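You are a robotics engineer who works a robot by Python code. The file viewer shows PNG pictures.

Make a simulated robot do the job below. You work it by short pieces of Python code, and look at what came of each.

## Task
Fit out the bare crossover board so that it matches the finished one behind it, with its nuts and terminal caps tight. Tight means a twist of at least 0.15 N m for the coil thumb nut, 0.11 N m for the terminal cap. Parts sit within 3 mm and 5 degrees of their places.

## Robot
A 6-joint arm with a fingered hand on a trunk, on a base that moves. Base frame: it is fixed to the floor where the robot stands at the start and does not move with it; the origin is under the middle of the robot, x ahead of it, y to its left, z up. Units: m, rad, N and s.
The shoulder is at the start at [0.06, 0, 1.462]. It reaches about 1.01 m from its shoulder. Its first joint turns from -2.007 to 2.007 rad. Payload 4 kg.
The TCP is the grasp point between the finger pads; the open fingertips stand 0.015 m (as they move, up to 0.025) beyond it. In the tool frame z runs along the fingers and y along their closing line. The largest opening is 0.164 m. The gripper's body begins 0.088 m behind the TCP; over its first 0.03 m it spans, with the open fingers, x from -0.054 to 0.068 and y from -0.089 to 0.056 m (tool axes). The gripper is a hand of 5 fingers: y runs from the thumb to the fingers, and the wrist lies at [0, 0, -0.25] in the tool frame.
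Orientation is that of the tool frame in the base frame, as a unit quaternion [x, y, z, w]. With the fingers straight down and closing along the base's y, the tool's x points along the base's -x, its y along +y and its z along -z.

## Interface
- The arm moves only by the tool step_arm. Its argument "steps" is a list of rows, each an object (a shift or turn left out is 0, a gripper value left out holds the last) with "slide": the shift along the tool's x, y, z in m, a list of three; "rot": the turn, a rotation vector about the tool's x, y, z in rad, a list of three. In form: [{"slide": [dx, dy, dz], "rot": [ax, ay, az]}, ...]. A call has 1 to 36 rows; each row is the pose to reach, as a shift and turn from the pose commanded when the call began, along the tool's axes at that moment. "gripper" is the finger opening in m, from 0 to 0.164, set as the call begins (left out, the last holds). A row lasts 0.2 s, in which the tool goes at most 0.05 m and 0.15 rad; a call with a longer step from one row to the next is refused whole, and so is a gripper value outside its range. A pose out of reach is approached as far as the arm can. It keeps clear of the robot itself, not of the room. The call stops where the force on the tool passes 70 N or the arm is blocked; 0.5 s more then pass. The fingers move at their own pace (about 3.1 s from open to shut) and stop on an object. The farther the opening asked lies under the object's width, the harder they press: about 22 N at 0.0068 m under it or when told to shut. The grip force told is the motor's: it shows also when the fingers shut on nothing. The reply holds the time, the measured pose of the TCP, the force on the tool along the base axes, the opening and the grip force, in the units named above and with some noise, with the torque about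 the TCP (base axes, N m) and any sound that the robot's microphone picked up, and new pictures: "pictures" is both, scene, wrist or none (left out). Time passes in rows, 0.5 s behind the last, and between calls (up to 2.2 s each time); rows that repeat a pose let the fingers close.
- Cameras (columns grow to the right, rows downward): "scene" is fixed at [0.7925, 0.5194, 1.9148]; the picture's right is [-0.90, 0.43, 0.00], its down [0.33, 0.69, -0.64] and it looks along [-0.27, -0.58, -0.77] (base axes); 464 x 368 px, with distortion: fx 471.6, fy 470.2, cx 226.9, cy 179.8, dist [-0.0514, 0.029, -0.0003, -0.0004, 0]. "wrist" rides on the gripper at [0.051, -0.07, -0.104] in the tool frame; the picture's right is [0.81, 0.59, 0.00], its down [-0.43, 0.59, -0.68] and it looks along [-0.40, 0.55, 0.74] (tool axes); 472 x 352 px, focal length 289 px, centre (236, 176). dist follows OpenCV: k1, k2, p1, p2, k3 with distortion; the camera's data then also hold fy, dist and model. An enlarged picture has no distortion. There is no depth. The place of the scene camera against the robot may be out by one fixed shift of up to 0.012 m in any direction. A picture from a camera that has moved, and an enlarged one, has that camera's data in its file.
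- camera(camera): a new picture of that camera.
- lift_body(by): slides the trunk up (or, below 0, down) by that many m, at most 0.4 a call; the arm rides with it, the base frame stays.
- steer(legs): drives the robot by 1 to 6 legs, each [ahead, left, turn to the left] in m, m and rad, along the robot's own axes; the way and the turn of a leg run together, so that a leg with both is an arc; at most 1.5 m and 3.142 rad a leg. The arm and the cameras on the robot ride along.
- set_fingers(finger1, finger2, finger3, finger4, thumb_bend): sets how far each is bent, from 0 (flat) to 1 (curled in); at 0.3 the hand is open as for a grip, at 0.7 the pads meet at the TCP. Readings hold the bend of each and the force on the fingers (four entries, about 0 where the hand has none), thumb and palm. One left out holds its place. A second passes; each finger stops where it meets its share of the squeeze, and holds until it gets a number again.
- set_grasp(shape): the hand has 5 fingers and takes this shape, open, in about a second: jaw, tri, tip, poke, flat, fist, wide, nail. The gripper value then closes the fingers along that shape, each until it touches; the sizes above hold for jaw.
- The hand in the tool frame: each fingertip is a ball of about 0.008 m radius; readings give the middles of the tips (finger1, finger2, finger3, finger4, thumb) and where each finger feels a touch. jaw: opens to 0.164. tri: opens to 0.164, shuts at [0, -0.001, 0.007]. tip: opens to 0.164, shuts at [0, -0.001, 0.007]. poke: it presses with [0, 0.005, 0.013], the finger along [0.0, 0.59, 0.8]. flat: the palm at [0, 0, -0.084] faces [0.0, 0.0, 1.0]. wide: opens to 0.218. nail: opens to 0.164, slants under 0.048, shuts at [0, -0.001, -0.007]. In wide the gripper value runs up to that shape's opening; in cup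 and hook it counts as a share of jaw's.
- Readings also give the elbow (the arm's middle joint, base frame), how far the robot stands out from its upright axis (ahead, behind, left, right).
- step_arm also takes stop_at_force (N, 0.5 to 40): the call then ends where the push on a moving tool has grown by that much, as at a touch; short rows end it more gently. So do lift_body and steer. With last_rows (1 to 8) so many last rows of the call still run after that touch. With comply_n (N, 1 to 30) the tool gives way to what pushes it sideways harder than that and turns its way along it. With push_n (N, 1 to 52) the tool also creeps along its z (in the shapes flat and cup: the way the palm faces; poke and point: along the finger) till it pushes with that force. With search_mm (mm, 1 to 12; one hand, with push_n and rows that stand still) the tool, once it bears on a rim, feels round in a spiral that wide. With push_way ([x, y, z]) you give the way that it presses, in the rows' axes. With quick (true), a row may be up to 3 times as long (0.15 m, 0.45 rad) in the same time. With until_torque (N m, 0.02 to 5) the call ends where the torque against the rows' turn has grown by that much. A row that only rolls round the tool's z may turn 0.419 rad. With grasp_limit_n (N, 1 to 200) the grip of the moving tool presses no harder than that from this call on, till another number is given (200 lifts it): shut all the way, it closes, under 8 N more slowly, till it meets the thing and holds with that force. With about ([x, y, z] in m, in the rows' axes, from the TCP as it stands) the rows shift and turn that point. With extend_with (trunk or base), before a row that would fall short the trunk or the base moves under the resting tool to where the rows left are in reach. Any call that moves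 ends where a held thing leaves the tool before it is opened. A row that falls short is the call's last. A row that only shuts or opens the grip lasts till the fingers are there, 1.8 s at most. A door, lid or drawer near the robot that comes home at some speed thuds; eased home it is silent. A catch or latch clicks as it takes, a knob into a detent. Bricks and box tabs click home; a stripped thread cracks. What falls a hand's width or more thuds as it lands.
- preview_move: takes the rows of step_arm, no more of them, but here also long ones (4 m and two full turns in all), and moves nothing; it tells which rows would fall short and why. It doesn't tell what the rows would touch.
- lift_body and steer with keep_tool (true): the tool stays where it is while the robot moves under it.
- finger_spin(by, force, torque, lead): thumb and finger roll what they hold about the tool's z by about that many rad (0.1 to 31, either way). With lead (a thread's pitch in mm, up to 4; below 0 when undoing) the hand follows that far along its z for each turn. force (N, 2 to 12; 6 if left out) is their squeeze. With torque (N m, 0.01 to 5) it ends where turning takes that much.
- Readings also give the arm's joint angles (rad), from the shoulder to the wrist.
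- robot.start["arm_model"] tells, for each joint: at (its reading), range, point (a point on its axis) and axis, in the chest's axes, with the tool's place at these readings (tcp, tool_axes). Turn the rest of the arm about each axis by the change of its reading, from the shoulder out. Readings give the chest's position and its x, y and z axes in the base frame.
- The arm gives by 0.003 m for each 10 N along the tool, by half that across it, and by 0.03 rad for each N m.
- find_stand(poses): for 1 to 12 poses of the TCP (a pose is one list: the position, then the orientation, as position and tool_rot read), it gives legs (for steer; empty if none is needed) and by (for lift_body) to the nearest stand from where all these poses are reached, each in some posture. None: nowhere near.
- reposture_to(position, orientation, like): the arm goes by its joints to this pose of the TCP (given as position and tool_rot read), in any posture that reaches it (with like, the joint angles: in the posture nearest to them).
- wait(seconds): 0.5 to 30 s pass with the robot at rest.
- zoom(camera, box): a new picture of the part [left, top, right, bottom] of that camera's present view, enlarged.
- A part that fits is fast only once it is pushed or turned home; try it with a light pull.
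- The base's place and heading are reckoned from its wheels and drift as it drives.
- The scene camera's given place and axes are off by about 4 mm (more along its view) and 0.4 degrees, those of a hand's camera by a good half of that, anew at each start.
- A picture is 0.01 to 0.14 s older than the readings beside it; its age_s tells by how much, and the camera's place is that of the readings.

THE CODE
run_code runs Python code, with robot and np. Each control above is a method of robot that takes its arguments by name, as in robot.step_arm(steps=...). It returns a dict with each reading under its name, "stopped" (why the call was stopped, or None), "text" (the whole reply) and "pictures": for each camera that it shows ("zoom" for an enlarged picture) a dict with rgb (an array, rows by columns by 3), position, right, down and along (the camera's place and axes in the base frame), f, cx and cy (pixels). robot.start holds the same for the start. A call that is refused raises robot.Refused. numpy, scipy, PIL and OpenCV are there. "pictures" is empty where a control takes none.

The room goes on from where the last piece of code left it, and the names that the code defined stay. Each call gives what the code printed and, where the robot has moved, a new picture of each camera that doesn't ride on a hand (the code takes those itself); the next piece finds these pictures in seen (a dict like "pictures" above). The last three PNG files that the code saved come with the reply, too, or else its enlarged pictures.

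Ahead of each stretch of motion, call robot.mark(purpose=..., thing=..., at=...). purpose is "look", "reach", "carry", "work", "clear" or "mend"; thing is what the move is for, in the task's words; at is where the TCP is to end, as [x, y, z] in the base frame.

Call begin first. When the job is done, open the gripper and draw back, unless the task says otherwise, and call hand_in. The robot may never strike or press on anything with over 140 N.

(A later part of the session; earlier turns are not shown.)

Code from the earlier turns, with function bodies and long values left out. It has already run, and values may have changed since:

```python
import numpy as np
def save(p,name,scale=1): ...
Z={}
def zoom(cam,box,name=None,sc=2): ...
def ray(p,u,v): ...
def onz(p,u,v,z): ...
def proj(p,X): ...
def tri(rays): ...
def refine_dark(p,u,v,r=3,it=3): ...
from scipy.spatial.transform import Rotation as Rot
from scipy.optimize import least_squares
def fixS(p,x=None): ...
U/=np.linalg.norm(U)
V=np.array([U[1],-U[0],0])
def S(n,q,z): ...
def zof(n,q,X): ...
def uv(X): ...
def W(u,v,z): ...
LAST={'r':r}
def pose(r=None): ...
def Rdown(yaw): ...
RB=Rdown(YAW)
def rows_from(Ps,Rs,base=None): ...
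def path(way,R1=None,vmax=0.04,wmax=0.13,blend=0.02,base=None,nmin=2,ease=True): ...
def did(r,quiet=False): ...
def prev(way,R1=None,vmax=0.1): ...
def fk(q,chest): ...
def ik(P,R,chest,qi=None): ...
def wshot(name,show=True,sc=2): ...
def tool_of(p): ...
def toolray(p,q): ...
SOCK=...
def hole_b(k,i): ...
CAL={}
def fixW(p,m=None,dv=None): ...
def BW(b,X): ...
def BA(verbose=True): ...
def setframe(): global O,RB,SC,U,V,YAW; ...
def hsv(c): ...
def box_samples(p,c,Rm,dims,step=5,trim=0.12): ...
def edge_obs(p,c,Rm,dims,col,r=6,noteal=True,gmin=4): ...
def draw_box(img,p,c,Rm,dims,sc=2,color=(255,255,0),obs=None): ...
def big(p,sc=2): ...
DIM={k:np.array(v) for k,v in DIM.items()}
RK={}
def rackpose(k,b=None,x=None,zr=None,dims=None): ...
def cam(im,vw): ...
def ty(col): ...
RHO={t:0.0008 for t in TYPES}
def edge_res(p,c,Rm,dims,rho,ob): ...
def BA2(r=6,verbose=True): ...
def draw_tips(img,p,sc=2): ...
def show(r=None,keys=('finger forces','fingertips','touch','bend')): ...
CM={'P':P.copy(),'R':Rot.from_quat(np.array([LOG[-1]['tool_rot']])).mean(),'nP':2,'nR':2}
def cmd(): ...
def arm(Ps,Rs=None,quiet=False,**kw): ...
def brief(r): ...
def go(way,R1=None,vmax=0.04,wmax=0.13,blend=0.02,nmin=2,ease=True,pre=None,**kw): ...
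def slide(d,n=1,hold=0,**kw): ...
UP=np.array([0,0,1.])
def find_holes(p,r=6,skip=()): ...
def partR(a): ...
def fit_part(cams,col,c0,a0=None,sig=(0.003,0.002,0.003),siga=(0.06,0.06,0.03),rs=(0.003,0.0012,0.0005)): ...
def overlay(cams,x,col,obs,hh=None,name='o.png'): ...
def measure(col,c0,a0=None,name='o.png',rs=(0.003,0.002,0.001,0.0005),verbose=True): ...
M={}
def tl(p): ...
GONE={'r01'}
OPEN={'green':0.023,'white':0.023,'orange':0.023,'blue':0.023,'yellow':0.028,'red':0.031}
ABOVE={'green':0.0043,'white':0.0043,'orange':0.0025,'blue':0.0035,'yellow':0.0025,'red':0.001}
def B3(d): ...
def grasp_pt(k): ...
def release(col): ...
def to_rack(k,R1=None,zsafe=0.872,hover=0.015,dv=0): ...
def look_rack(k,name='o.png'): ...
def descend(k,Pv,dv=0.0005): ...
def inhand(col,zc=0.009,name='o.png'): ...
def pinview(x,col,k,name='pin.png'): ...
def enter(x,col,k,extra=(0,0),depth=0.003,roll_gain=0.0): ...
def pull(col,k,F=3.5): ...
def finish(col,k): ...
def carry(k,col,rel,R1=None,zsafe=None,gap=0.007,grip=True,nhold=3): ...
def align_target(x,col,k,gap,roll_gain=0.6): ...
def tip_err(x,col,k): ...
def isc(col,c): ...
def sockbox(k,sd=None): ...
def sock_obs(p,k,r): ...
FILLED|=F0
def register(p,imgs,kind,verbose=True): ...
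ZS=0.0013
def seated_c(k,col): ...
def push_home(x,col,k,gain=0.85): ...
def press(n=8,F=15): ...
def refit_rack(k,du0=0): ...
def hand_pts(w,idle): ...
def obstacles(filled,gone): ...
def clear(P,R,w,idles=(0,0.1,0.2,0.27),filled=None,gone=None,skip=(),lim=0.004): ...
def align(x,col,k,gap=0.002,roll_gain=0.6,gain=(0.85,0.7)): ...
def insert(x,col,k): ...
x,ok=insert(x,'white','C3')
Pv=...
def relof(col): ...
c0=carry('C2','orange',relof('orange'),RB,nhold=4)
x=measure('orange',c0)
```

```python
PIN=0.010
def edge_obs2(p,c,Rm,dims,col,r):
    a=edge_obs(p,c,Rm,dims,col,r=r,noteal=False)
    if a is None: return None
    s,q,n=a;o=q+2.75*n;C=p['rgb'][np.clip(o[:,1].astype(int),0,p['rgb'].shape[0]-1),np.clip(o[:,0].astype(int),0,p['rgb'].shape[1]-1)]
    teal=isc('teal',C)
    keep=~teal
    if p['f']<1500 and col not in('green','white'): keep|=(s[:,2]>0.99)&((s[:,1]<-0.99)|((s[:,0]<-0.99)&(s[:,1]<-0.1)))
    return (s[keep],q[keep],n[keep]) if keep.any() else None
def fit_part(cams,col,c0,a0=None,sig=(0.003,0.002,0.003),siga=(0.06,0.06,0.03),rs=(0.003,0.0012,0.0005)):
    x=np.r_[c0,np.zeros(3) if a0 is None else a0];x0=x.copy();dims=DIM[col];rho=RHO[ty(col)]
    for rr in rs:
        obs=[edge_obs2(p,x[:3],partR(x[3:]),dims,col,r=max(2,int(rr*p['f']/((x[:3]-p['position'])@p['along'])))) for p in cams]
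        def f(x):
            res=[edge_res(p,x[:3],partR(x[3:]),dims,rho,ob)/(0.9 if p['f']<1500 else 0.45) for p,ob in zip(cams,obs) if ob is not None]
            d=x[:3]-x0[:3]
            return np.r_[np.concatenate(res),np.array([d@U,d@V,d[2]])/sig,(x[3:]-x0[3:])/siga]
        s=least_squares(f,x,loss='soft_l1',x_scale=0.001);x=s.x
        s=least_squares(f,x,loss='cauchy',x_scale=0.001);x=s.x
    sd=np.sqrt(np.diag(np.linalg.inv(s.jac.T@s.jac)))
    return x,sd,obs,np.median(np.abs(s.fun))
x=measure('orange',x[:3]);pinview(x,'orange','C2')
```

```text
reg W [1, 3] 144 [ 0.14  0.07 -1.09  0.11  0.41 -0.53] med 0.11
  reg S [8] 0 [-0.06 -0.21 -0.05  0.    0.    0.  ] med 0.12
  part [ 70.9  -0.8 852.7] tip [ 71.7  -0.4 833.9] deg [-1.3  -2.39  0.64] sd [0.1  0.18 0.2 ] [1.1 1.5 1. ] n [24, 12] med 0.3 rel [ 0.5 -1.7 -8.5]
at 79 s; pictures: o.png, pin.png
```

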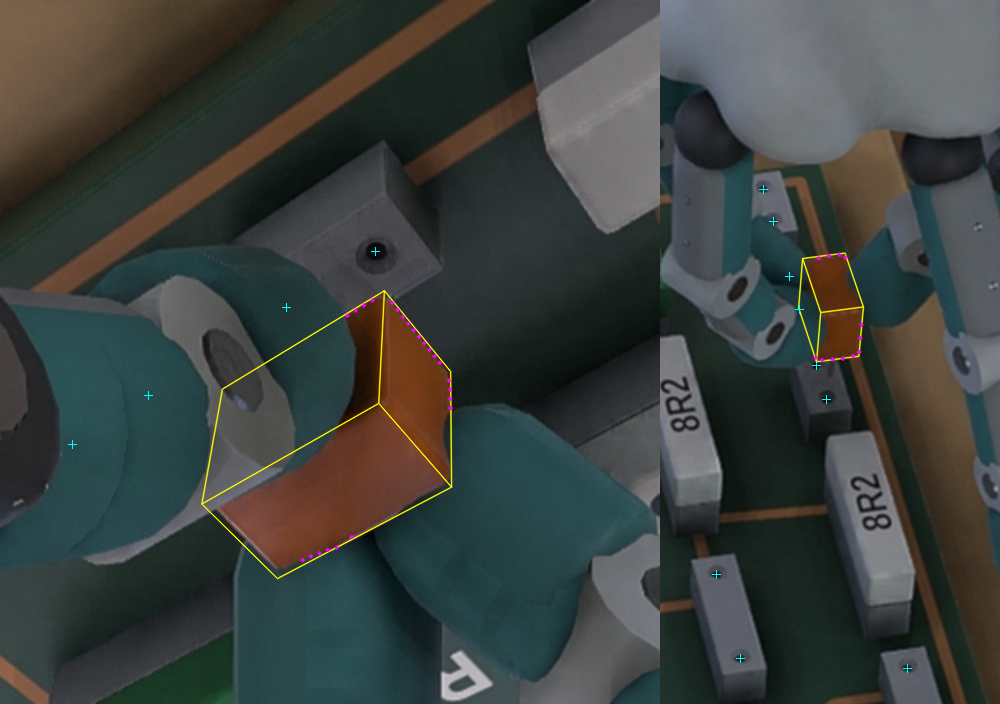

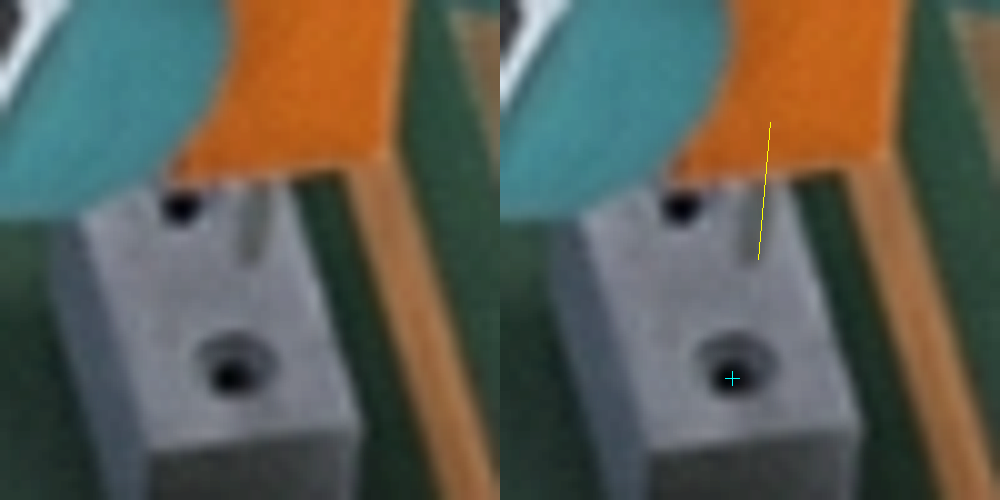

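```python
p=M['cw'][0]
for q in[(200,265),(215,245),(235,245),(260,190),(270,215)]: print(q,hsv(p['rgb'][q[1],q[0]]))
print(hsv(Z['w3b']['rgb'][80,180]),hsv(Z['w3b']['rgb'][150,100]),hsv(Z['w3b']['rgb'][30,250]))
_isc2=isc
def isc(col,c):
    if col=='orange':
        h,s,v=hsv(c).T;return ((h>3)&(h<30)&(s>0.62)&(v>0.15))|((h>3)&(h<21)&(s>0.38)&(v>0.25))
    return _isc2(col,c)
x=measure('orange',x[:3]);pinview(x,'orange','C2')
# size of the orange part from this view pair and the rack views
sets=[([M['cw'][0],M['cs'][0]],x.copy())]
c,Rm=rackpose('r02',x=np.array([-0.0918,0.0099,0]));sets.append(([cam('w3b','w3'),cam('c2','S'),cam('w2b','w2'),cam('w0b','w0')],np.r_[c,0,0,0]))
dims=DIM['orange'].copy();rho=RHO['orange'];xs=[s[1] for s in sets]
for it in range(3):
    OB=[[edge_obs2(p,xx[:3],partR(xx[3:]),dims,'orange',r=max(2,int(0.001*p['f']/((xx[:3]-p['position'])@p['along'])))) for p in s[0]] for s,xx in zip(sets,xs)]
    def f(z):
        res=[edge_res(p,z[4+6*j:7+6*j],partR(z[7+6*j:10+6*j]),z[:3],z[3],ob) for j,s in enumerate(sets) for p,ob in zip(s[0],OB[j]) if ob is not None]
        return np.r_[np.concatenate(res),z[7:10]/0.05,z[13:16]/0.005,(z[3]-0.001)/0.001]
    s=least_squares(f,np.r_[dims,rho,xs[0],xs[1]],loss='cauchy',x_scale=0.001);z=s.x;dims=z[:3];rho=z[3];xs=[z[4:10],z[10:16]]
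    print(dims*1000,rho*1000,(uv(xs[0][:3])*1000).round(1),np.degrees(xs[0][3:]).round(1),np.median(np.abs(s.fun)),len(s.fun))
```

```text
(200, 265) [[19.7368  0.7103  0.4196]]
(215, 245) [[15.      0.5769  0.4078]]
(235, 245) [[11.25    0.4706  0.4   ]]
(260, 190) [[154.2856   0.2692   0.102 ]]
(270, 215) [[187.2728   0.4925   0.2627]]
[[15.7143  0.6176  0.5333]] [[27.3913  0.4071  0.4431]] [[28.75    0.4444  0.4235]]
  reg W [1, 3] 135 [ 0.13  0.07 -1.05 -0.08  0.32 -0.42] med 0.11
  reg S [8] 0 [-0.06 -0.2  -0.04  0.    0.    0.  ] med 0.14
  part [ 71.2  -0.8 853. ] tip [ 70.9  -0.4 834.2] deg [-1.29  0.78  0.82] sd [0.11 0.13 0.2 ] [0.9 0.7 0.9] n [39, 13] med 0.28 rel [ 0.8 -1.7 -8.2]
[19.683  11.4757 17.8906] 0.5747710613145335 [ 70.9  -0.6 852.5] [-3.7  0.3  1.1] 0.1828880130607652 224
[19.6668 11.4717 17.8687] 0.5441627573241173 [ 70.9  -0.5 852.3] [-3.6  0.1  0.9] 0.1869255319633507 225
[19.588  11.3961 17.8545] 0.44737881526649537 [ 71.   -0.6 852.5] [-3.5  0.3  0.9] 0.20089029961059612 225
at 79 s; pictures: o.png, pin.png
```

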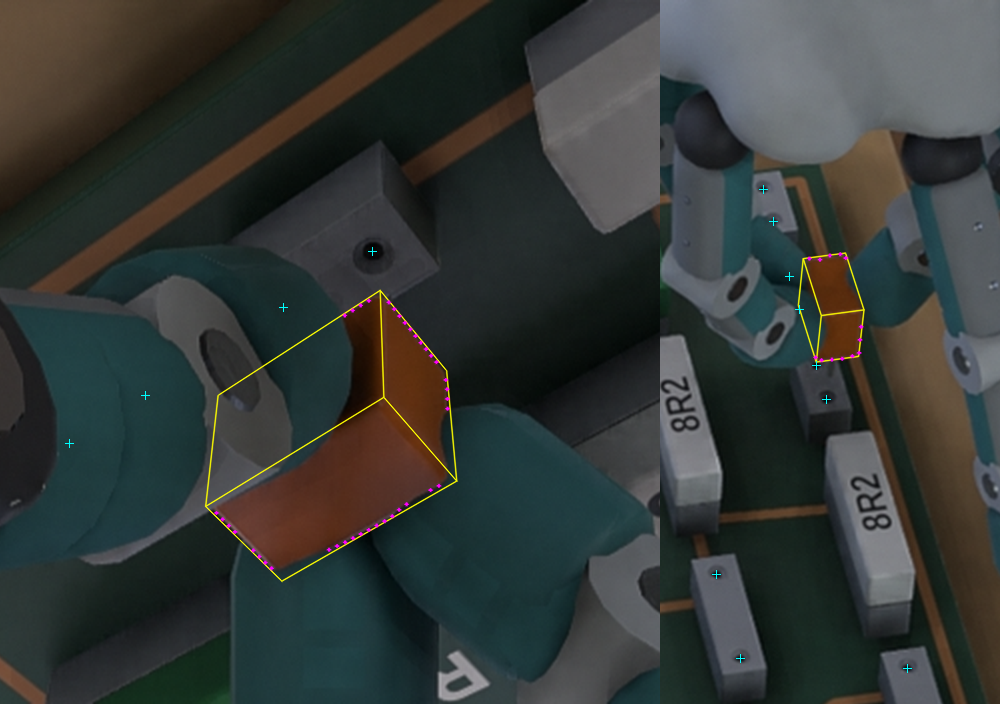

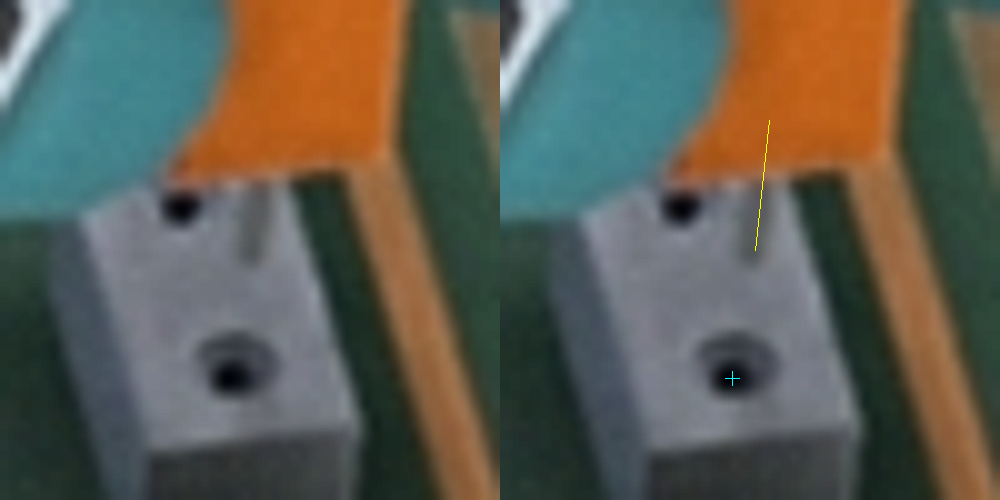

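```python
DIM['orange']=np.array([0.0196,0.01125,0.0178]);RHO['orange']=0.00055
x=measure('orange',x[:3],verbose=False)
x,ok=insert(x,'orange','C2');print(ok)
```

```text
part [ 71.1  -0.8 852.9] tip [ 71.1  -0.3 834. ] deg [-1.39  0.05  0.45] sd [0.12 0.15 0.22] [0.8 0.7 0.9] n [36, 13] med 0.21 rel [ 0.7 -1.7 -8.3]
t 79.6 uvz [ 70.8   1.2 853.8] cmd [ 69.8   1.1 853.7] rot [-0.07  0.09 -0.19] F [0.0, 0.7, -1.4] M [0.04, 0.02, 0.01] w 0.0111 gf 17.8
  part [ 70.8  -0.1 844.4] tip [ 70.5   0.8 825.6] deg [-2.74  1.    2.01] sd [0.09 0.11 0.17] [0.7 0.6 0.7] n [43, 12] med 0.27 rel [ 1.  -1.2 -9.3]
  tip error [0.5 0.8]
False
at 80 s; pictures: scene, o.png, pin.png
```

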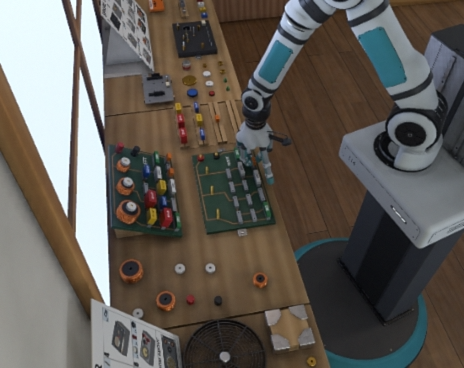

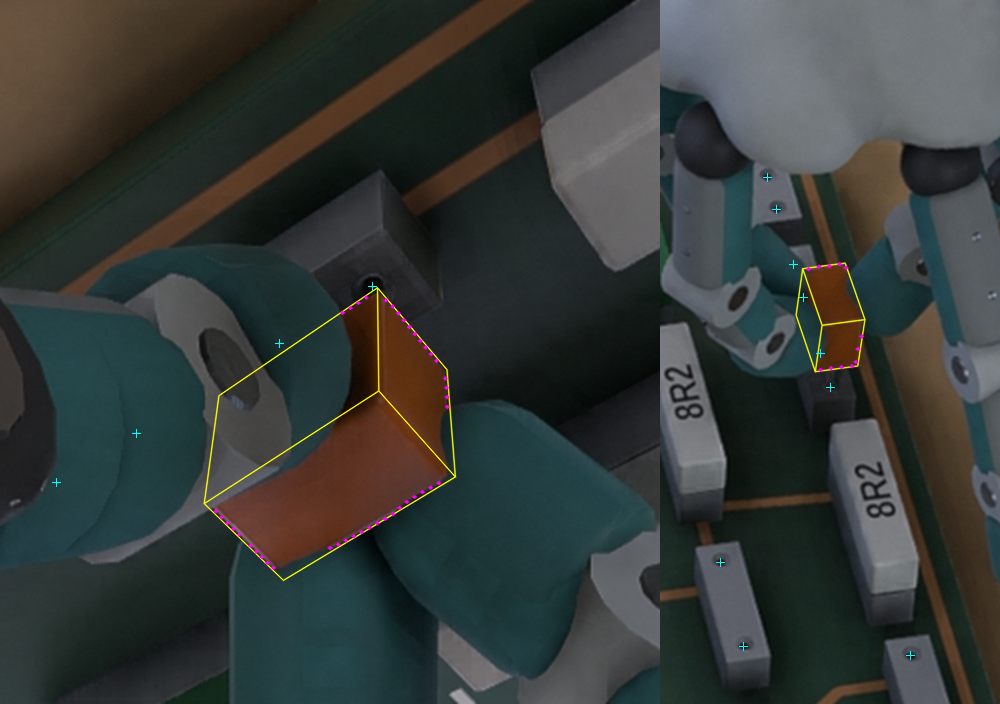

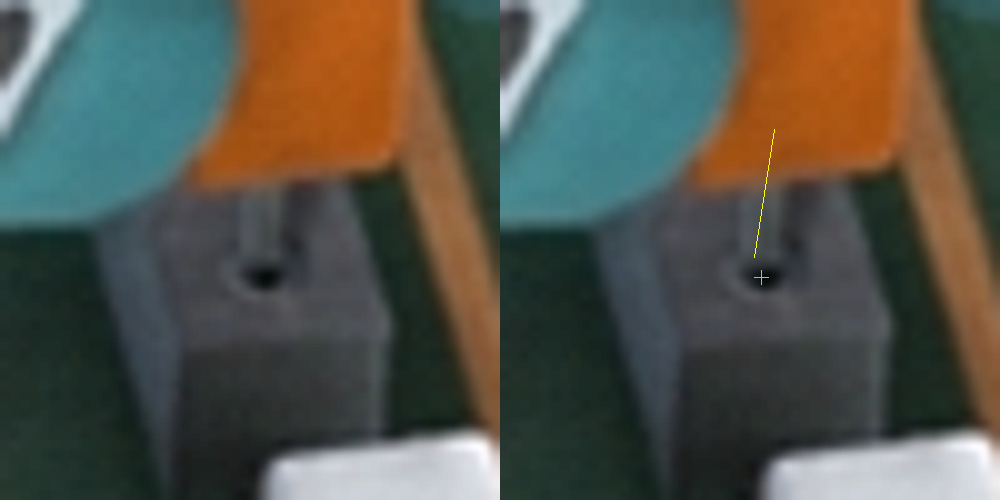

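```python
x2=np.r_[W(0.0704,0.0004,x[2]),0,0,0]
x,ok=push_home(x2,'orange','C2');print(ok)
```

```text
t 80.5 uvz [ 69.9   1.8 852.1] cmd [ 69.5   0.8 849.5] rot [-0.14  0.18 -0.19] F [1.3, 0.8, 2.3] M [0.03, -0.04, -0.02] w 0.0111 gf 18.3
t 82.3 uvz [ 70.5   1.6 842.7] cmd [ 70.5   1.6 842.7] rot [-0.16  0.02 -0.19] F [0.77, 0.83, 7.76] M [-0.02, 0.01, -0.02] w 0.0113 gf 18.1
    heard: snap
  part [ 69.9  -0.7 833.9] tip [ 69.8  -0.1 815. ] deg [-1.62  0.22 -0.3 ] sd [0.13 0.18 0.28] [0.9 0.7 0.8] n [39, 11] med 0.2 rel [-0.6 -2.3 -3. ]
  over seat 0.47
True
at 82 s; pictures: scene, o.png
```

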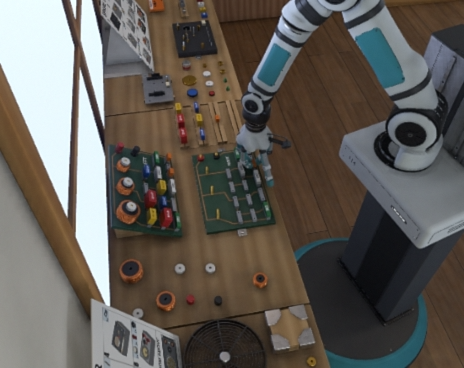

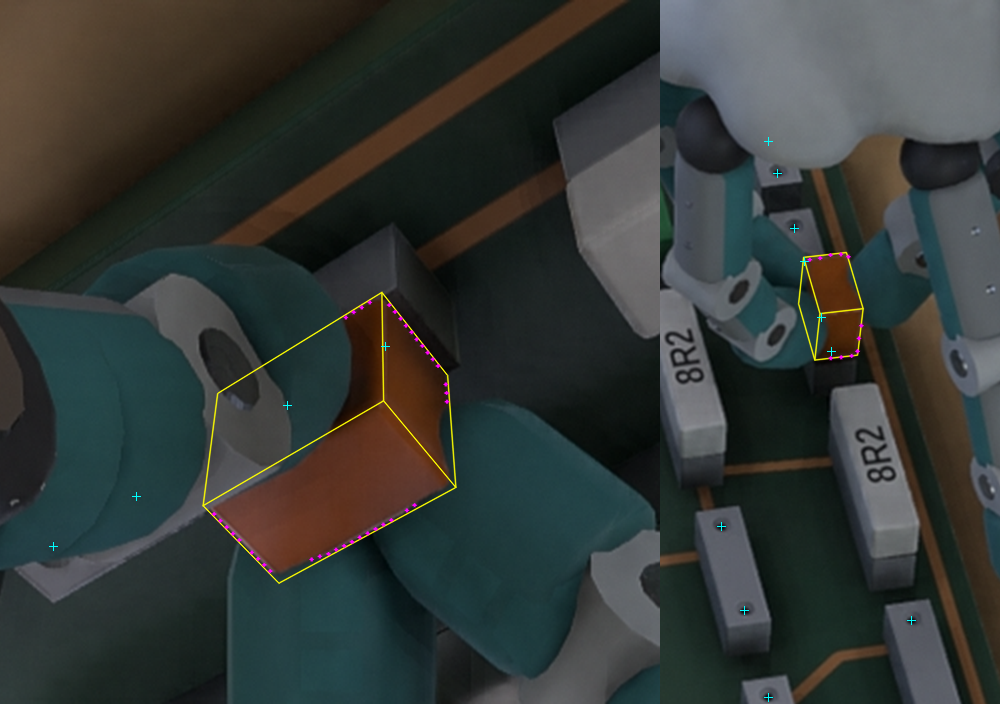

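```python
if finish('orange','C2'):
    to_rack('r11',RB,zsafe=0.874);Pv,Rv=look_rack('r11')
```

```text
t 83.2 uvz [ 70.    0.8 843.4] cmd [ 70.5   1.6 845.2] rot [-0.07  0.09 -0.03] F [1.7, -0.6, -6.2] M [0.0, -0.01, 0.01] w 0.0108 gf 18.0
t 85.5 uvz [ 69.8   0.4 843.4] cmd [ 70.2   1.  844.3] rot [-0.09 -0.07 -0.19] F [0.54, -0.07, -0.37] M [-0.01, 0.01, 0.02] w 0.024 gf 0.1
t 87.8 uvz [-162.1   73.4  852.9] cmd [-160.1   73.3  851.1] rot [ 0.02  0.16 -0.03] F [-0.2, 0.5, -0.9] M [0.03, -0.02, 0.0] w 0.024 gf 0.0
  vis TCP (array([-161.2,   71.3,  853.1]), array([0.47, 0.21, 0.14])) to go [  1.5   0.6 -18.4] dv [-1.5 -0.4  0.8  5.2  4.6  1.6] n 149 med 0.31
at 88 s; pictures: scene, o.png
```

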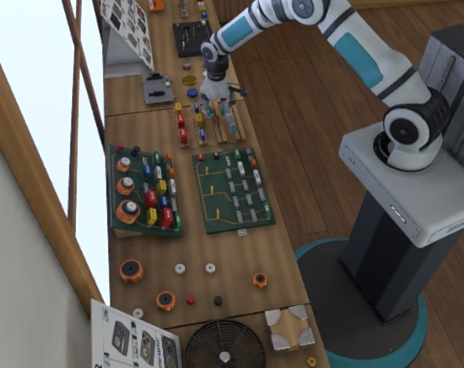

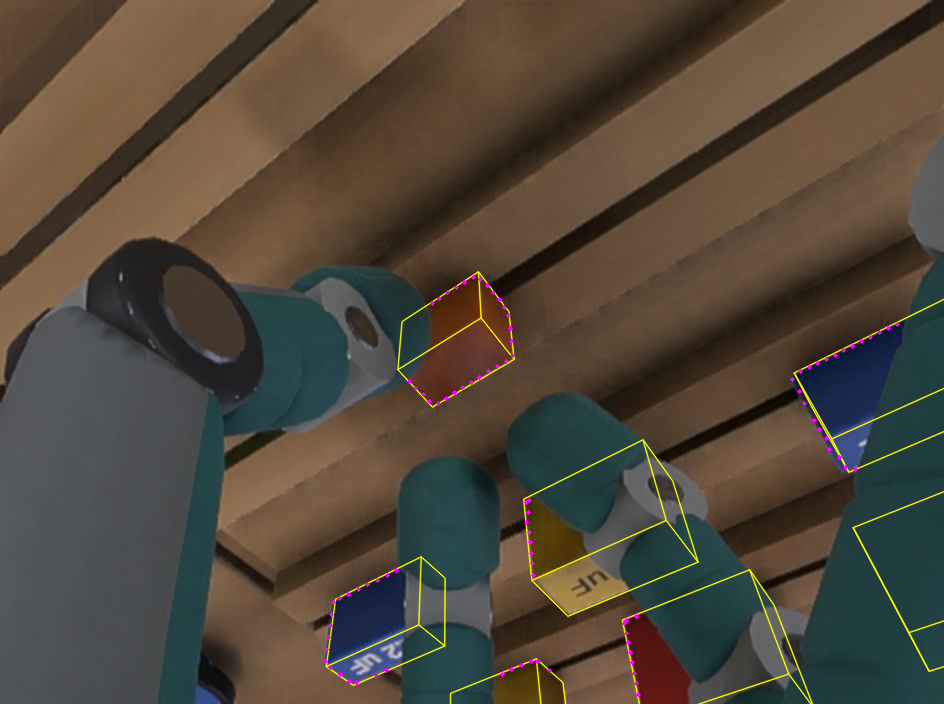

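```python
def pull(col,k,F=3.5):
    fz=LAST['r']['ft_force'][2]
    return slide([0,0,(fz+F)*0.00043],n=2,hold=1)
Z['w7f']=zoom('wrist',[70,0,420,261]);Z['w7g']=zoom('wrist',[170,130,400,302])
descend('r11',Pv,dv=0.0003);GONE.add('r11')
def relof(col): return B3([0.0008,0.0,-(DIM[col][2]/2+ABOVE[col]-0.0015)])
c0=carry('C0','orange',relof('orange'),RB,nhold=4);show()
x=measure('orange',c0);pinview(x,'orange','C0')
```

```text
t 88.8 uvz [-159.2   73.7  834.7] cmd [-158.8   74.1  833.2] rot [-0.09 -0.07 -0.03] F [-0.5, -0.6, 0.1] M [0.03, 0.0, 0.0] w 0.024 gf 0.1
  rows 14
t 92.4 uvz [  5.1   1.9 860.7] cmd [  5.6   1.5 860.7] rot [-0.09 -0.07 -0.19] F [-0.5, 0.1, -0.1] M [0.02, 0.01, -0.02] w 0.0119 gf 17.8
    finger forces [0.0, 9.1, 10.9, 0.1, 17.1, 0.1]
    fingertips [[0.1001, -0.0332, 0.0001], [0.0072, 0.0096, 0.0051], [-0.0065, 0.0088, 0.0065], [-0.0959, -0.0311, 0.0019], [0.0002, -0.0128, 0.0059]]
    touch [None, [0.0062, 0.0055, 0.0053], [-0.0058, 0.005, 0.006], None, [0.0005, -0.0081, 0.0057]]
    bend [0.17, 0.69, 0.69, 0.2, 0.67]
  reg W [3, 3] 120 [-0.92 -0.61 -1.14  0.09 -0.58 -0.14] med 0.11
  reg S [4] 0 [-0.16 -0.17  0.16  0.    0.    0.  ] med 0.16
  part [  4.8   0.  851.2] tip [  4.4   0.5 832.3] deg [-1.52  1.29 -0.66] sd [0.1  0.13 0.2 ] [0.9 0.7 0.8] n [40, 11] med 0.38 rel [-0.8 -1.5 -9.5]
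at 92 s; pictures: scene, o.png, pin.png
```

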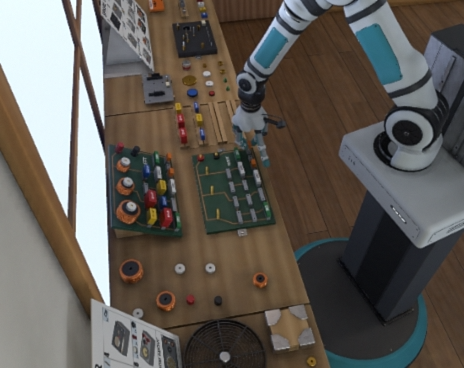

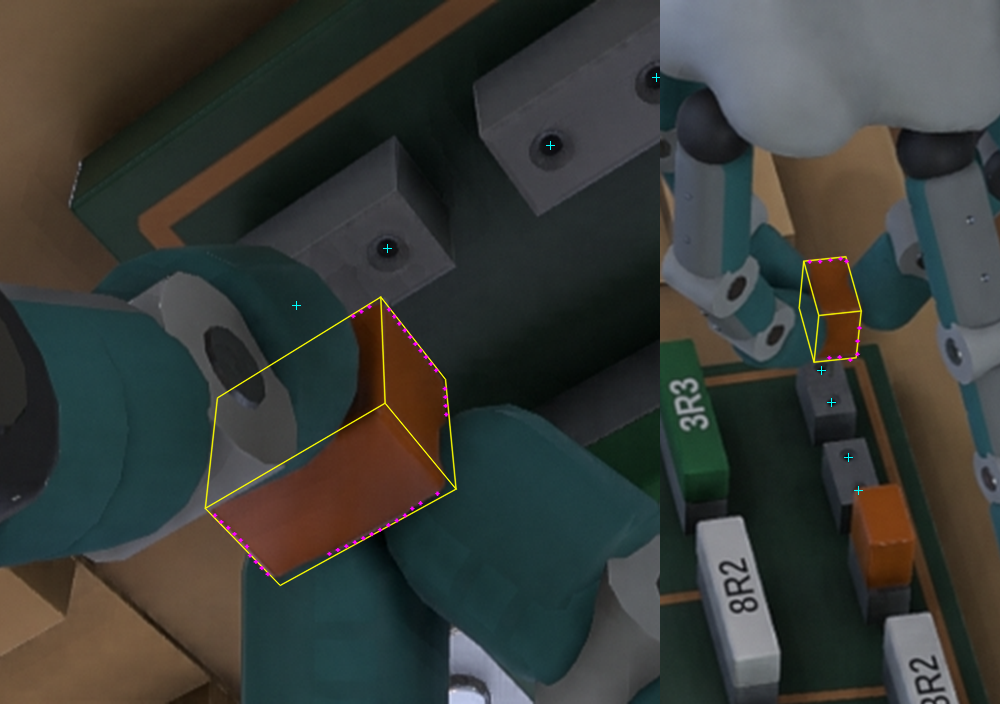

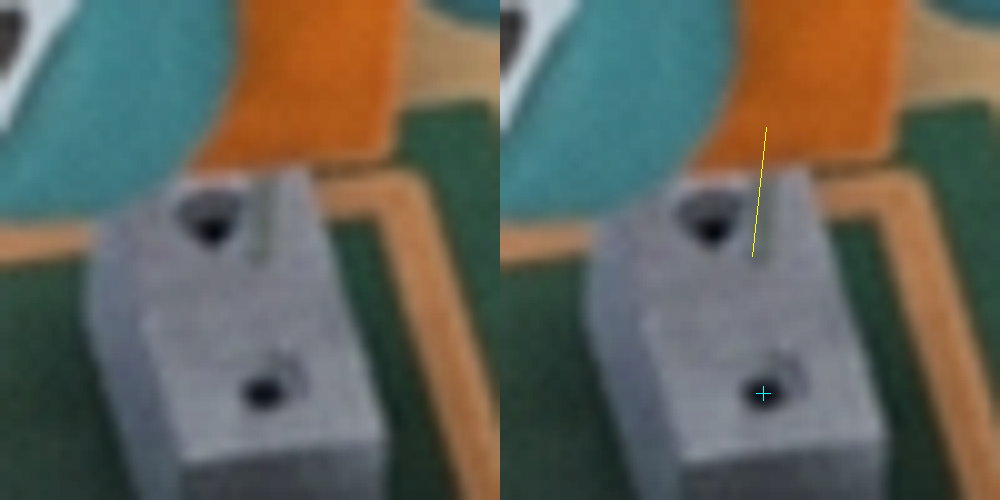

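```python
def align_target(x,col,k,gap,roll_gain=0.6):
    a=x[3:];Rp=partR(a);dead=np.radians([2.5,1.5,1.0] if col!='orange' else [3,2.5,2.5])
    want=np.where(np.abs(a)<dead,a,a*[1-roll_gain,0.2,0.1])
    dR=Rot.from_matrix(partR(want)@Rp.T)
    tip=x[:3]+Rp@np.array([0,0,-DIM[col][2]/2-PIN])
    goal=BW(CAL['b'],np.array([SOCK[k][0]/1000,SOCK[k][1]/1000,ZS+gap]))
    M['want']=want
    return goal+dR.apply(CM['P']-tip),dR*CM['R']
def insert(x,col,k):
    c,a=align(x,col,k);x=measure(col,c,a,verbose=False);pinview(x,col,k)
    e=tip_err(x,col,k);print('  tip error',e.round(2))
    if np.abs(e).max()>2.0 or abs(np.degrees(x[5]))>(3.5 if col=='orange' else 2) or np.abs(np.degrees(x[3:5])).max()>4: return x,False
    return push_home(x,col,k)
x,ok=insert(x,'orange','C0');print(ok)
```

```text
t 93.1 uvz [  8.1   0.7 856.3] cmd [  7.2   1.  855.3] rot [-0.07  0.09 -0.19] F [0.7, 0.7, 0.4] M [-0.03, 0.0, 0.03] w 0.0119 gf 17.9
  part [  6.5  -0.5 845.9] tip [  6.1  -0.1 827. ] deg [-1.26  1.13 -1.32] sd [0.1  0.14 0.21] [1.  0.7 0.9] n [40, 9] med 0.29 rel [-0.7 -1.5 -9.4]
  tip error [ 0.1 -0.1]
t 94.1 uvz [  7.6   2.7 851.3] cmd [  7.3   1.5 850.2] rot [-0.09 -0.07 -0.03] F [-0.1, -0.5, 2.3] M [-0.05, 0.02, 0.01] w 0.012 gf 17.8
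t 95.9 uvz [  7.7   1.1 841.8] cmd [  7.7   1.1 841.8] rot [-0.18 -0.14 -0.03] F [0.03, -0.25, 7.52] M [0.02, 0.04, -0.02] w 0.0124 gf 18.1
    heard: snap
  part [  6.2  -0.2 833.3] tip [  6.3  -0.1 814.4] deg [-0.3  -0.38 -0.37] sd [0.11 0.14 0.21] [0.8 0.6 0.7] n [39, 10] med 0.16 rel [-1.5 -1.3 -3.1]
  over seat -0.09
True
at 96 s; pictures: scene, pin.png, o.png
```

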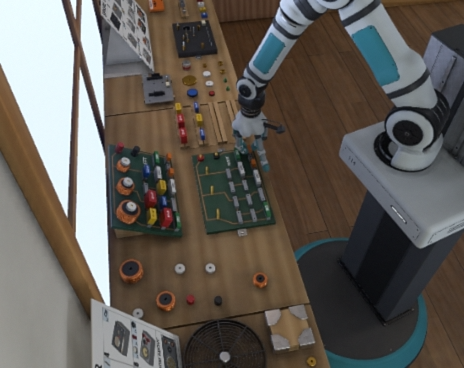

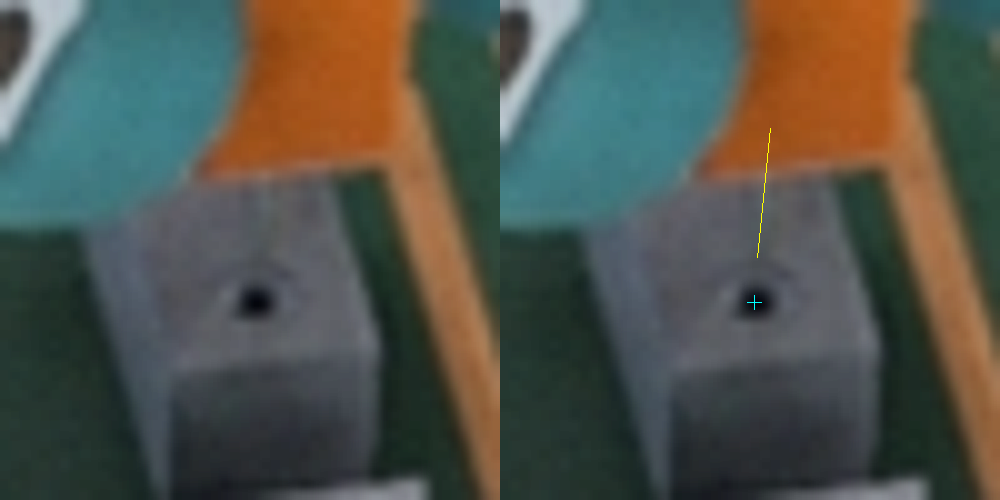

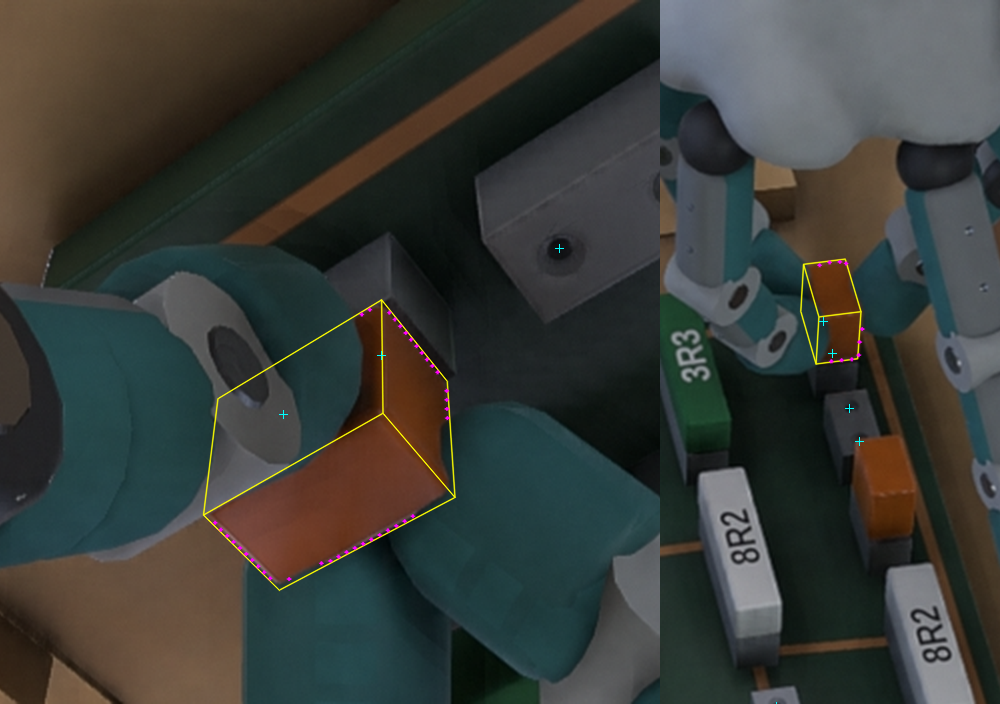

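```python
_isc3=isc
def isc(col,c):
    if col=='blue':
        h,s,v=hsv(c).T;return (h>208)&(h<245)&(s>0.38)
    if col=='yellow':
        h,s,v=hsv(c).T;return (h>37)&(h<62)&(s>0.47)
    if col=='red':
        h,s,v=hsv(c).T;return ((h>335)|(h<6))&(s>0.38)
    return _isc3(col,c)
ks=['r20','r21','r22','r30','r31','r32'];ts=['blue','yellow','red']
vs=[('c1','S'),('c2','S'),('w2b','w2'),('w3b','w3'),('w3c','w3'),('w7f','w7'),('w7g','w7')]
dvv={'w2':CAL['dv']['w2'].copy(),'w3':CAL['dv']['w3'].copy(),'w7':np.array([-1.5,-.4,0,0,0,1.6])/1000}
dv0={k:v.copy() for k,v in dvv.items()}
for rr in(0.002,0.001,0.0006):
    EO=[]
    for im,vw in vs:
        p=fixS(Z[im],CAL['sc']) if vw=='S' else fixW(Z[im],None,dvv[vw])
        for k in ks+(['r11'] if vw=='w7' else []):
            c,Rm=rackpose(k);col=RK[k]['col'];dep=(c-p['position'])@p['along']
            ob=edge_obs(p,c,Rm,DIM[col],col,r=max(2,int(rr*p['f']/dep)))
            if ob is not None and len(ob[0])>=5: EO.append((im,vw,k,ob))
    def f(z):
        res=[]
        for im,vw,k,ob in EO:
            p=fixS(Z[im],CAL['sc']) if vw=='S' else fixW(Z[im],None,z[24+6*list(dvv).index(vw):][:6]);col=RK[k]['col']
            if k=='r11': res.append(edge_res(p,*rackpose(k),DIM[col],RHO[col],ob));continue
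            t=ts.index(col);d=z[3*t:3*t+3];c,Rm=rackpose(k,x=np.r_[z[12+2*ks.index(k):][:2],0],dims=d)
            res.append(edge_res(p,c,Rm,d,z[9+t],ob)/(0.6 if vw=='S' else 1))
        sg=np.r_[[.0002]*3,[.0005]*3]
        return np.r_[np.concatenate(res),(z[9:12]-0.0008)/0.0003,(z[24:30]-dv0['w2'])/sg,(z[30:36]-dv0['w3'])/sg,(z[36:42]-dv0['w7'])/sg/5]
    z0=np.r_[np.concatenate([DIM[t] for t in ts]),[RHO[t] for t in ts],np.concatenate([RK[k]['x'][:2] for k in ks]),np.concatenate(list(dvv.values()))]
    s=least_squares(f,z0,loss='soft_l1',x_scale=0.001);z=s.x
    for i,t in enumerate(ts): DIM[t]=z[3*i:3*i+3].copy();RHO[t]=z[9+i]
    for i,k in enumerate(ks): RK[k]['x']=np.r_[z[12+2*i:14+2*i],0]
    for i,v in enumerate(dvv): dvv[v]=z[24+6*i:30+6*i].copy()
print({t:(DIM[t]*1000).round(1) for t in ts},[round(RHO[t]*1000,2) for t in ts],np.median(np.abs(s.fun)))
print({k:(RK[k]['x']*1000).round(1) for k in ks},dvv['w7']*1000)
fl=set(FILLED)|{'C0'};gn=set(GONE)
for k,s_,tilts in[('r20','A0',(0,-2,-3)),('r21','A3',(0,)),('r22','B3',(0,1,2,3)),('r30','B2',(0,)),('r32','A2',(0,)),('r31','B4',(0,))]:
    col=RK[k]['col']
    for tilt in tilts:
        R=Rot.from_rotvec(V*np.radians(tilt))*RB
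        G=seated_c(s_,col)+UP*(DIM[col][2]/2+ABOVE[col]-0.002)
        print(k,s_,col,tilt,'pick',clear(grasp_pt(k),R,OPEN[col],(0,0.1,0.15),fl,gn,skip=(k,)),'place',clear(G,R,OPEN[col],(0,0.1,0.2,0.27),fl,gn|{k},skip=(s_,'sock'+s_)))
    gn.add(k);fl.add(s_)
```

```text
{'blue': array([32.6, 12.3, 22.1]), 'yellow': array([33.7, 16.6, 27. ]), 'red': array([39.5, 19.5, 33.8])} [np.float64(0.92), np.float64(1.01), np.float64(0.71)] 0.26501624001179314
{'r20': array([-227.5,  133.9,    0. ]), 'r21': array([-159.6,  133.9,    0. ]), 'r22': array([-91.8, 133.8,   0. ]), 'r30': array([-227.5,  195.9,    0. ]), 'r31': array([-159.6,  195.5,    0. ]), 'r32': array([-91.6, 195.6,   0. ])} [-1.3686 -0.4541  0.4297  3.0575  3.0179  0.8444]
r20 A0 blue 0 pick {} place {'B0': (np.float64(0.1), 'f4', 0.27)}
r20 A0 blue -2 pick {} place {'B0': (np.float64(2.8), 'f4', 0.27)}
r20 A0 blue -3 pick {} place {}
r21 A3 yellow 0 pick {} place {}
r22 B3 blue 0 pick {'studK': (np.float64(2.1), 'f1', 0.15)} place {'C3': (np.float64(0.1), 'f4', 0.27)}
r22 B3 blue 1 pick {'studK': (np.float64(3.7), 'f1', 0.15)} place {'C3': (np.float64(-1.1), 'f4', 0.27)}
r22 B3 blue 2 pick {} place {'C2': (np.float64(3.5), 'f4', 0.1), 'C3': (np.float64(-2.2), 'f4', 0.27)}
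r22 B3 blue 3 pick {} place {'C2': (np.float64(2.2), 'f4', 0), 'C3': (np.float64(-3.1), 'f4', 0.27)}
r30 B2 yellow 0 pick {} place {'C2': (np.float64(1.9), 'f4', 0.27), 'C5': (np.float64(3.6), 'f1', 0.27)}
r32 A2 red 0 pick {} place {'B3': (np.float64(2.3), 'th', 0.27)}
r31 B4 red 0 pick {} place {'A3': (np.float64(2.1), 'f3', 0.27)}
at 96 s; pictures: none, as the robot has not moved
```

```python
RT=Rot.from_rotvec(V*np.radians(-2.5))*RB
if finish('orange','C0'):
    to_rack('r20',RT,zsafe=0.878);Pv,Rv=look_rack('r20')
```

```text
t 96.7 uvz [  6.5   2.2 843. ] cmd [  7.7   1.1 843.4] rot [-0.07  0.09 -0.03] F [1.4, 1.1, -2.3] M [0.0, -0.01, 0.04] w 0.0116 gf 18.2
t 98.2 uvz [  6.5   1.  843.3] cmd [  7.1   1.1 843.4] rot [-0.07  0.09 -0.19] F [0.65, -0.04, -0.56] M [0.02, -0.01, -0.02] w 0.0225 gf 0.1
t 100.7 uvz [-226.7  133.1  854.6] cmd [-226.9  134.6  855.2] rot [-0.09 -2.52 -0.12] F [0.2, 0.3, 0.1] M [0.0, -0.03, 0.04] w 0.0226 gf 0.0
  vis TCP (array([-226.5,  131.7,  854.2]), array([ 0.15, -2.97,  0.03])) to go [ -1.1   2.2 -14.2] dv [-0.2 -1.1 -1.6 -6.9  1.7  0. ] n 191 med 0.23
at 101 s; pictures: scene, o.png
```

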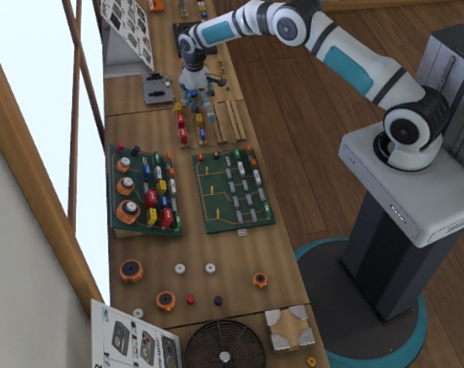

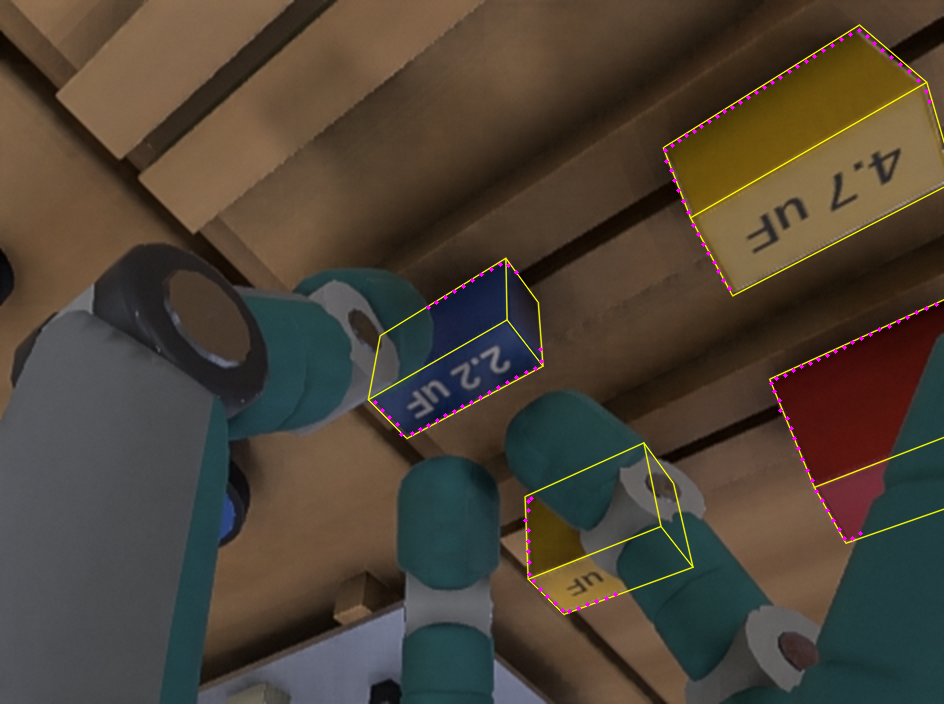

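```python
descend('r20',Pv,dv=0.0002);GONE.add('r20')
def relof(col): return B3([0.0,0.0,-(DIM[col][2]/2+ABOVE[col]-0.001)])
c0=carry('A0','blue',relof('blue'),None,zsafe=0.889,nhold=4);show()
x=measure('blue',c0);pinview(x,'blue','A0')
```

```text
t 101.6 uvz [-228.5  137.8  841.9] cmd [-228.1  137.2  841.2] rot [-0.18 -2.59 -0.19] F [0.0, -0.3, -0.7] M [-0.01, 0.02, 0.02] w 0.0226 gf 0.0
  rows 18
t 106.4 uvz [ 85.2  82.9 867.7] cmd [ 86.9  81.8 866.8] rot [-0.18 -2.59 -0.19] F [0.5, -0.1, -0.3] M [-0.03, -0.02, -0.04] w 0.011 gf 18.4
    finger forces [0.0, 10.6, 10.5, 0.1, 18.8, 0.1]
    fingertips [[0.0889, -0.0289, 0.0051], [0.0068, 0.0097, 0.0056], [-0.0079, 0.0097, 0.0056], [-0.0889, -0.0295, 0.0051], [0.0008, -0.0124, 0.0057]]
    touch [None, [0.006, 0.0052, 0.006], [-0.0065, 0.0048, 0.0057], None, [-0.0006, -0.0085, 0.0062]]
    bend [0.27, 0.68, 0.69, 0.28, 0.67]
  reg W [1, 3] 107 [-0.27 -0.94 -1.42 -0.08 -0.41  1.24] med 0.08
  reg S [8] 0 [-0.14 -0.16  0.08  0.    0.    0.  ] med 0.11
  part [ 85.8  80.9 852.5] tip [ 85.6  81.2 831.5] deg [-0.92  0.51  0.24] sd [0.08 0.08 0.13] [0.4 0.5 0.4] n [49, 19] med 0.21 rel [ -1.1  -0.9 -14.3]
at 106 s; pictures: scene, o.png, pin.png
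```

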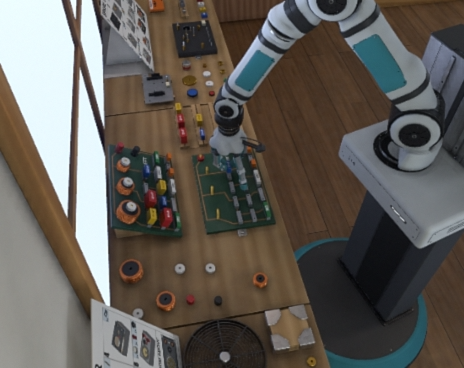

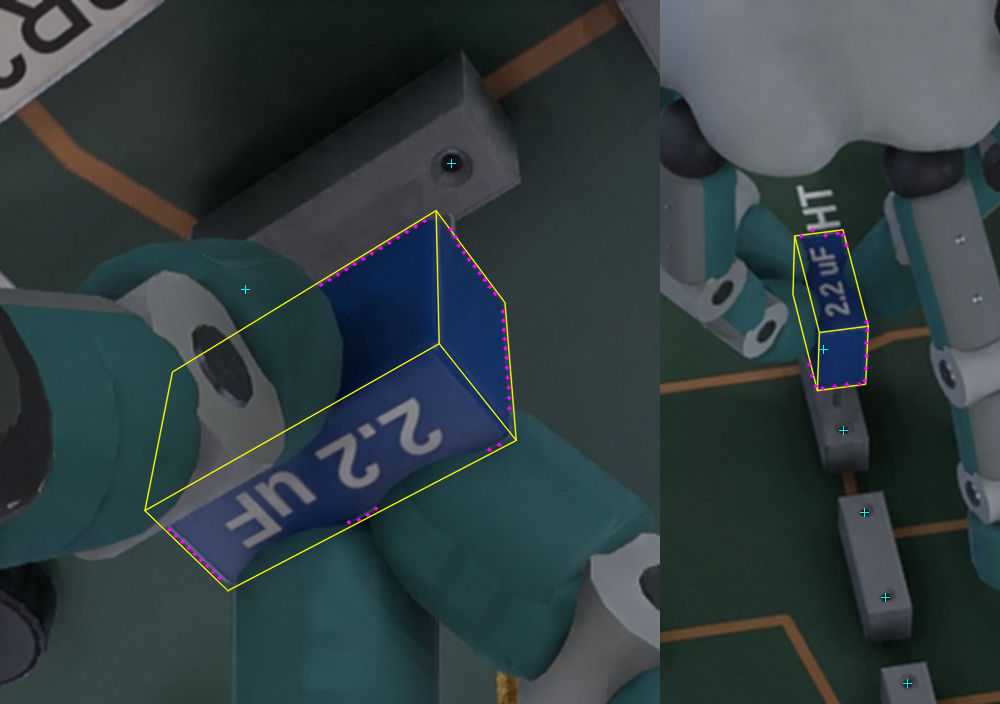

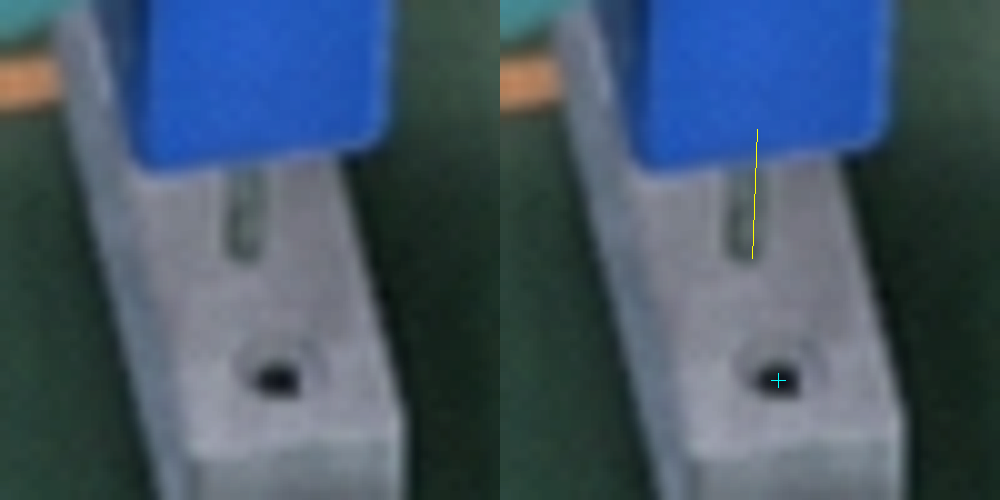

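```python
x[:3]+=V*0.0002
x,ok=insert(x,'blue','A0');print(ok)
```

```text
t 107.3 uvz [ 87.1  81.3 862.3] cmd [ 87.9  80.9 862. ] rot [-0.18 -2.59 -0.19] F [0.3, -0.3, 0.3] M [-0.01, -0.01, 0.01] w 0.011 gf 18.5
  part [ 88.3  79.7 848.1] tip [ 88.   80.2 827. ] deg [-1.38  0.79  0.67] sd [0.09 0.08 0.15] [0.4 0.5 0.4] n [49, 19] med 0.32 rel [  0.4  -1.2 -13.9]
  tip error [1.  0.2]
t 108.2 uvz [ 87.1  80.8 857.8] cmd [ 87.   80.8 856.5] rot [-0.18 -2.59 -0.19] F [-0.5, -0.8, 3.3] M [0.0, -0.02, -0.01] w 0.0111 gf 17.9
t 110.0 uvz [ 87.4  81.4 848.1] cmd [ 87.4  81.4 848.1] rot [-0.27 -2.66 -0.03] F [-0.04, 0.18, 7.86] M [0.0, 0.01, -0.07] w 0.0107 gf 18.2
    heard: snap
  part [ 87.3  79.6 836. ] tip [ 87.3  79.6 814.9] deg [0.02 0.11 0.24] sd [0.1  0.1  0.14] [0.4 0.6 0.5] n [48, 17] med 0.18 rel [-0.1 -1.8 -6.8]
  over seat 0.4
True
at 110 s; pictures: scene, pin.png, o.png
```

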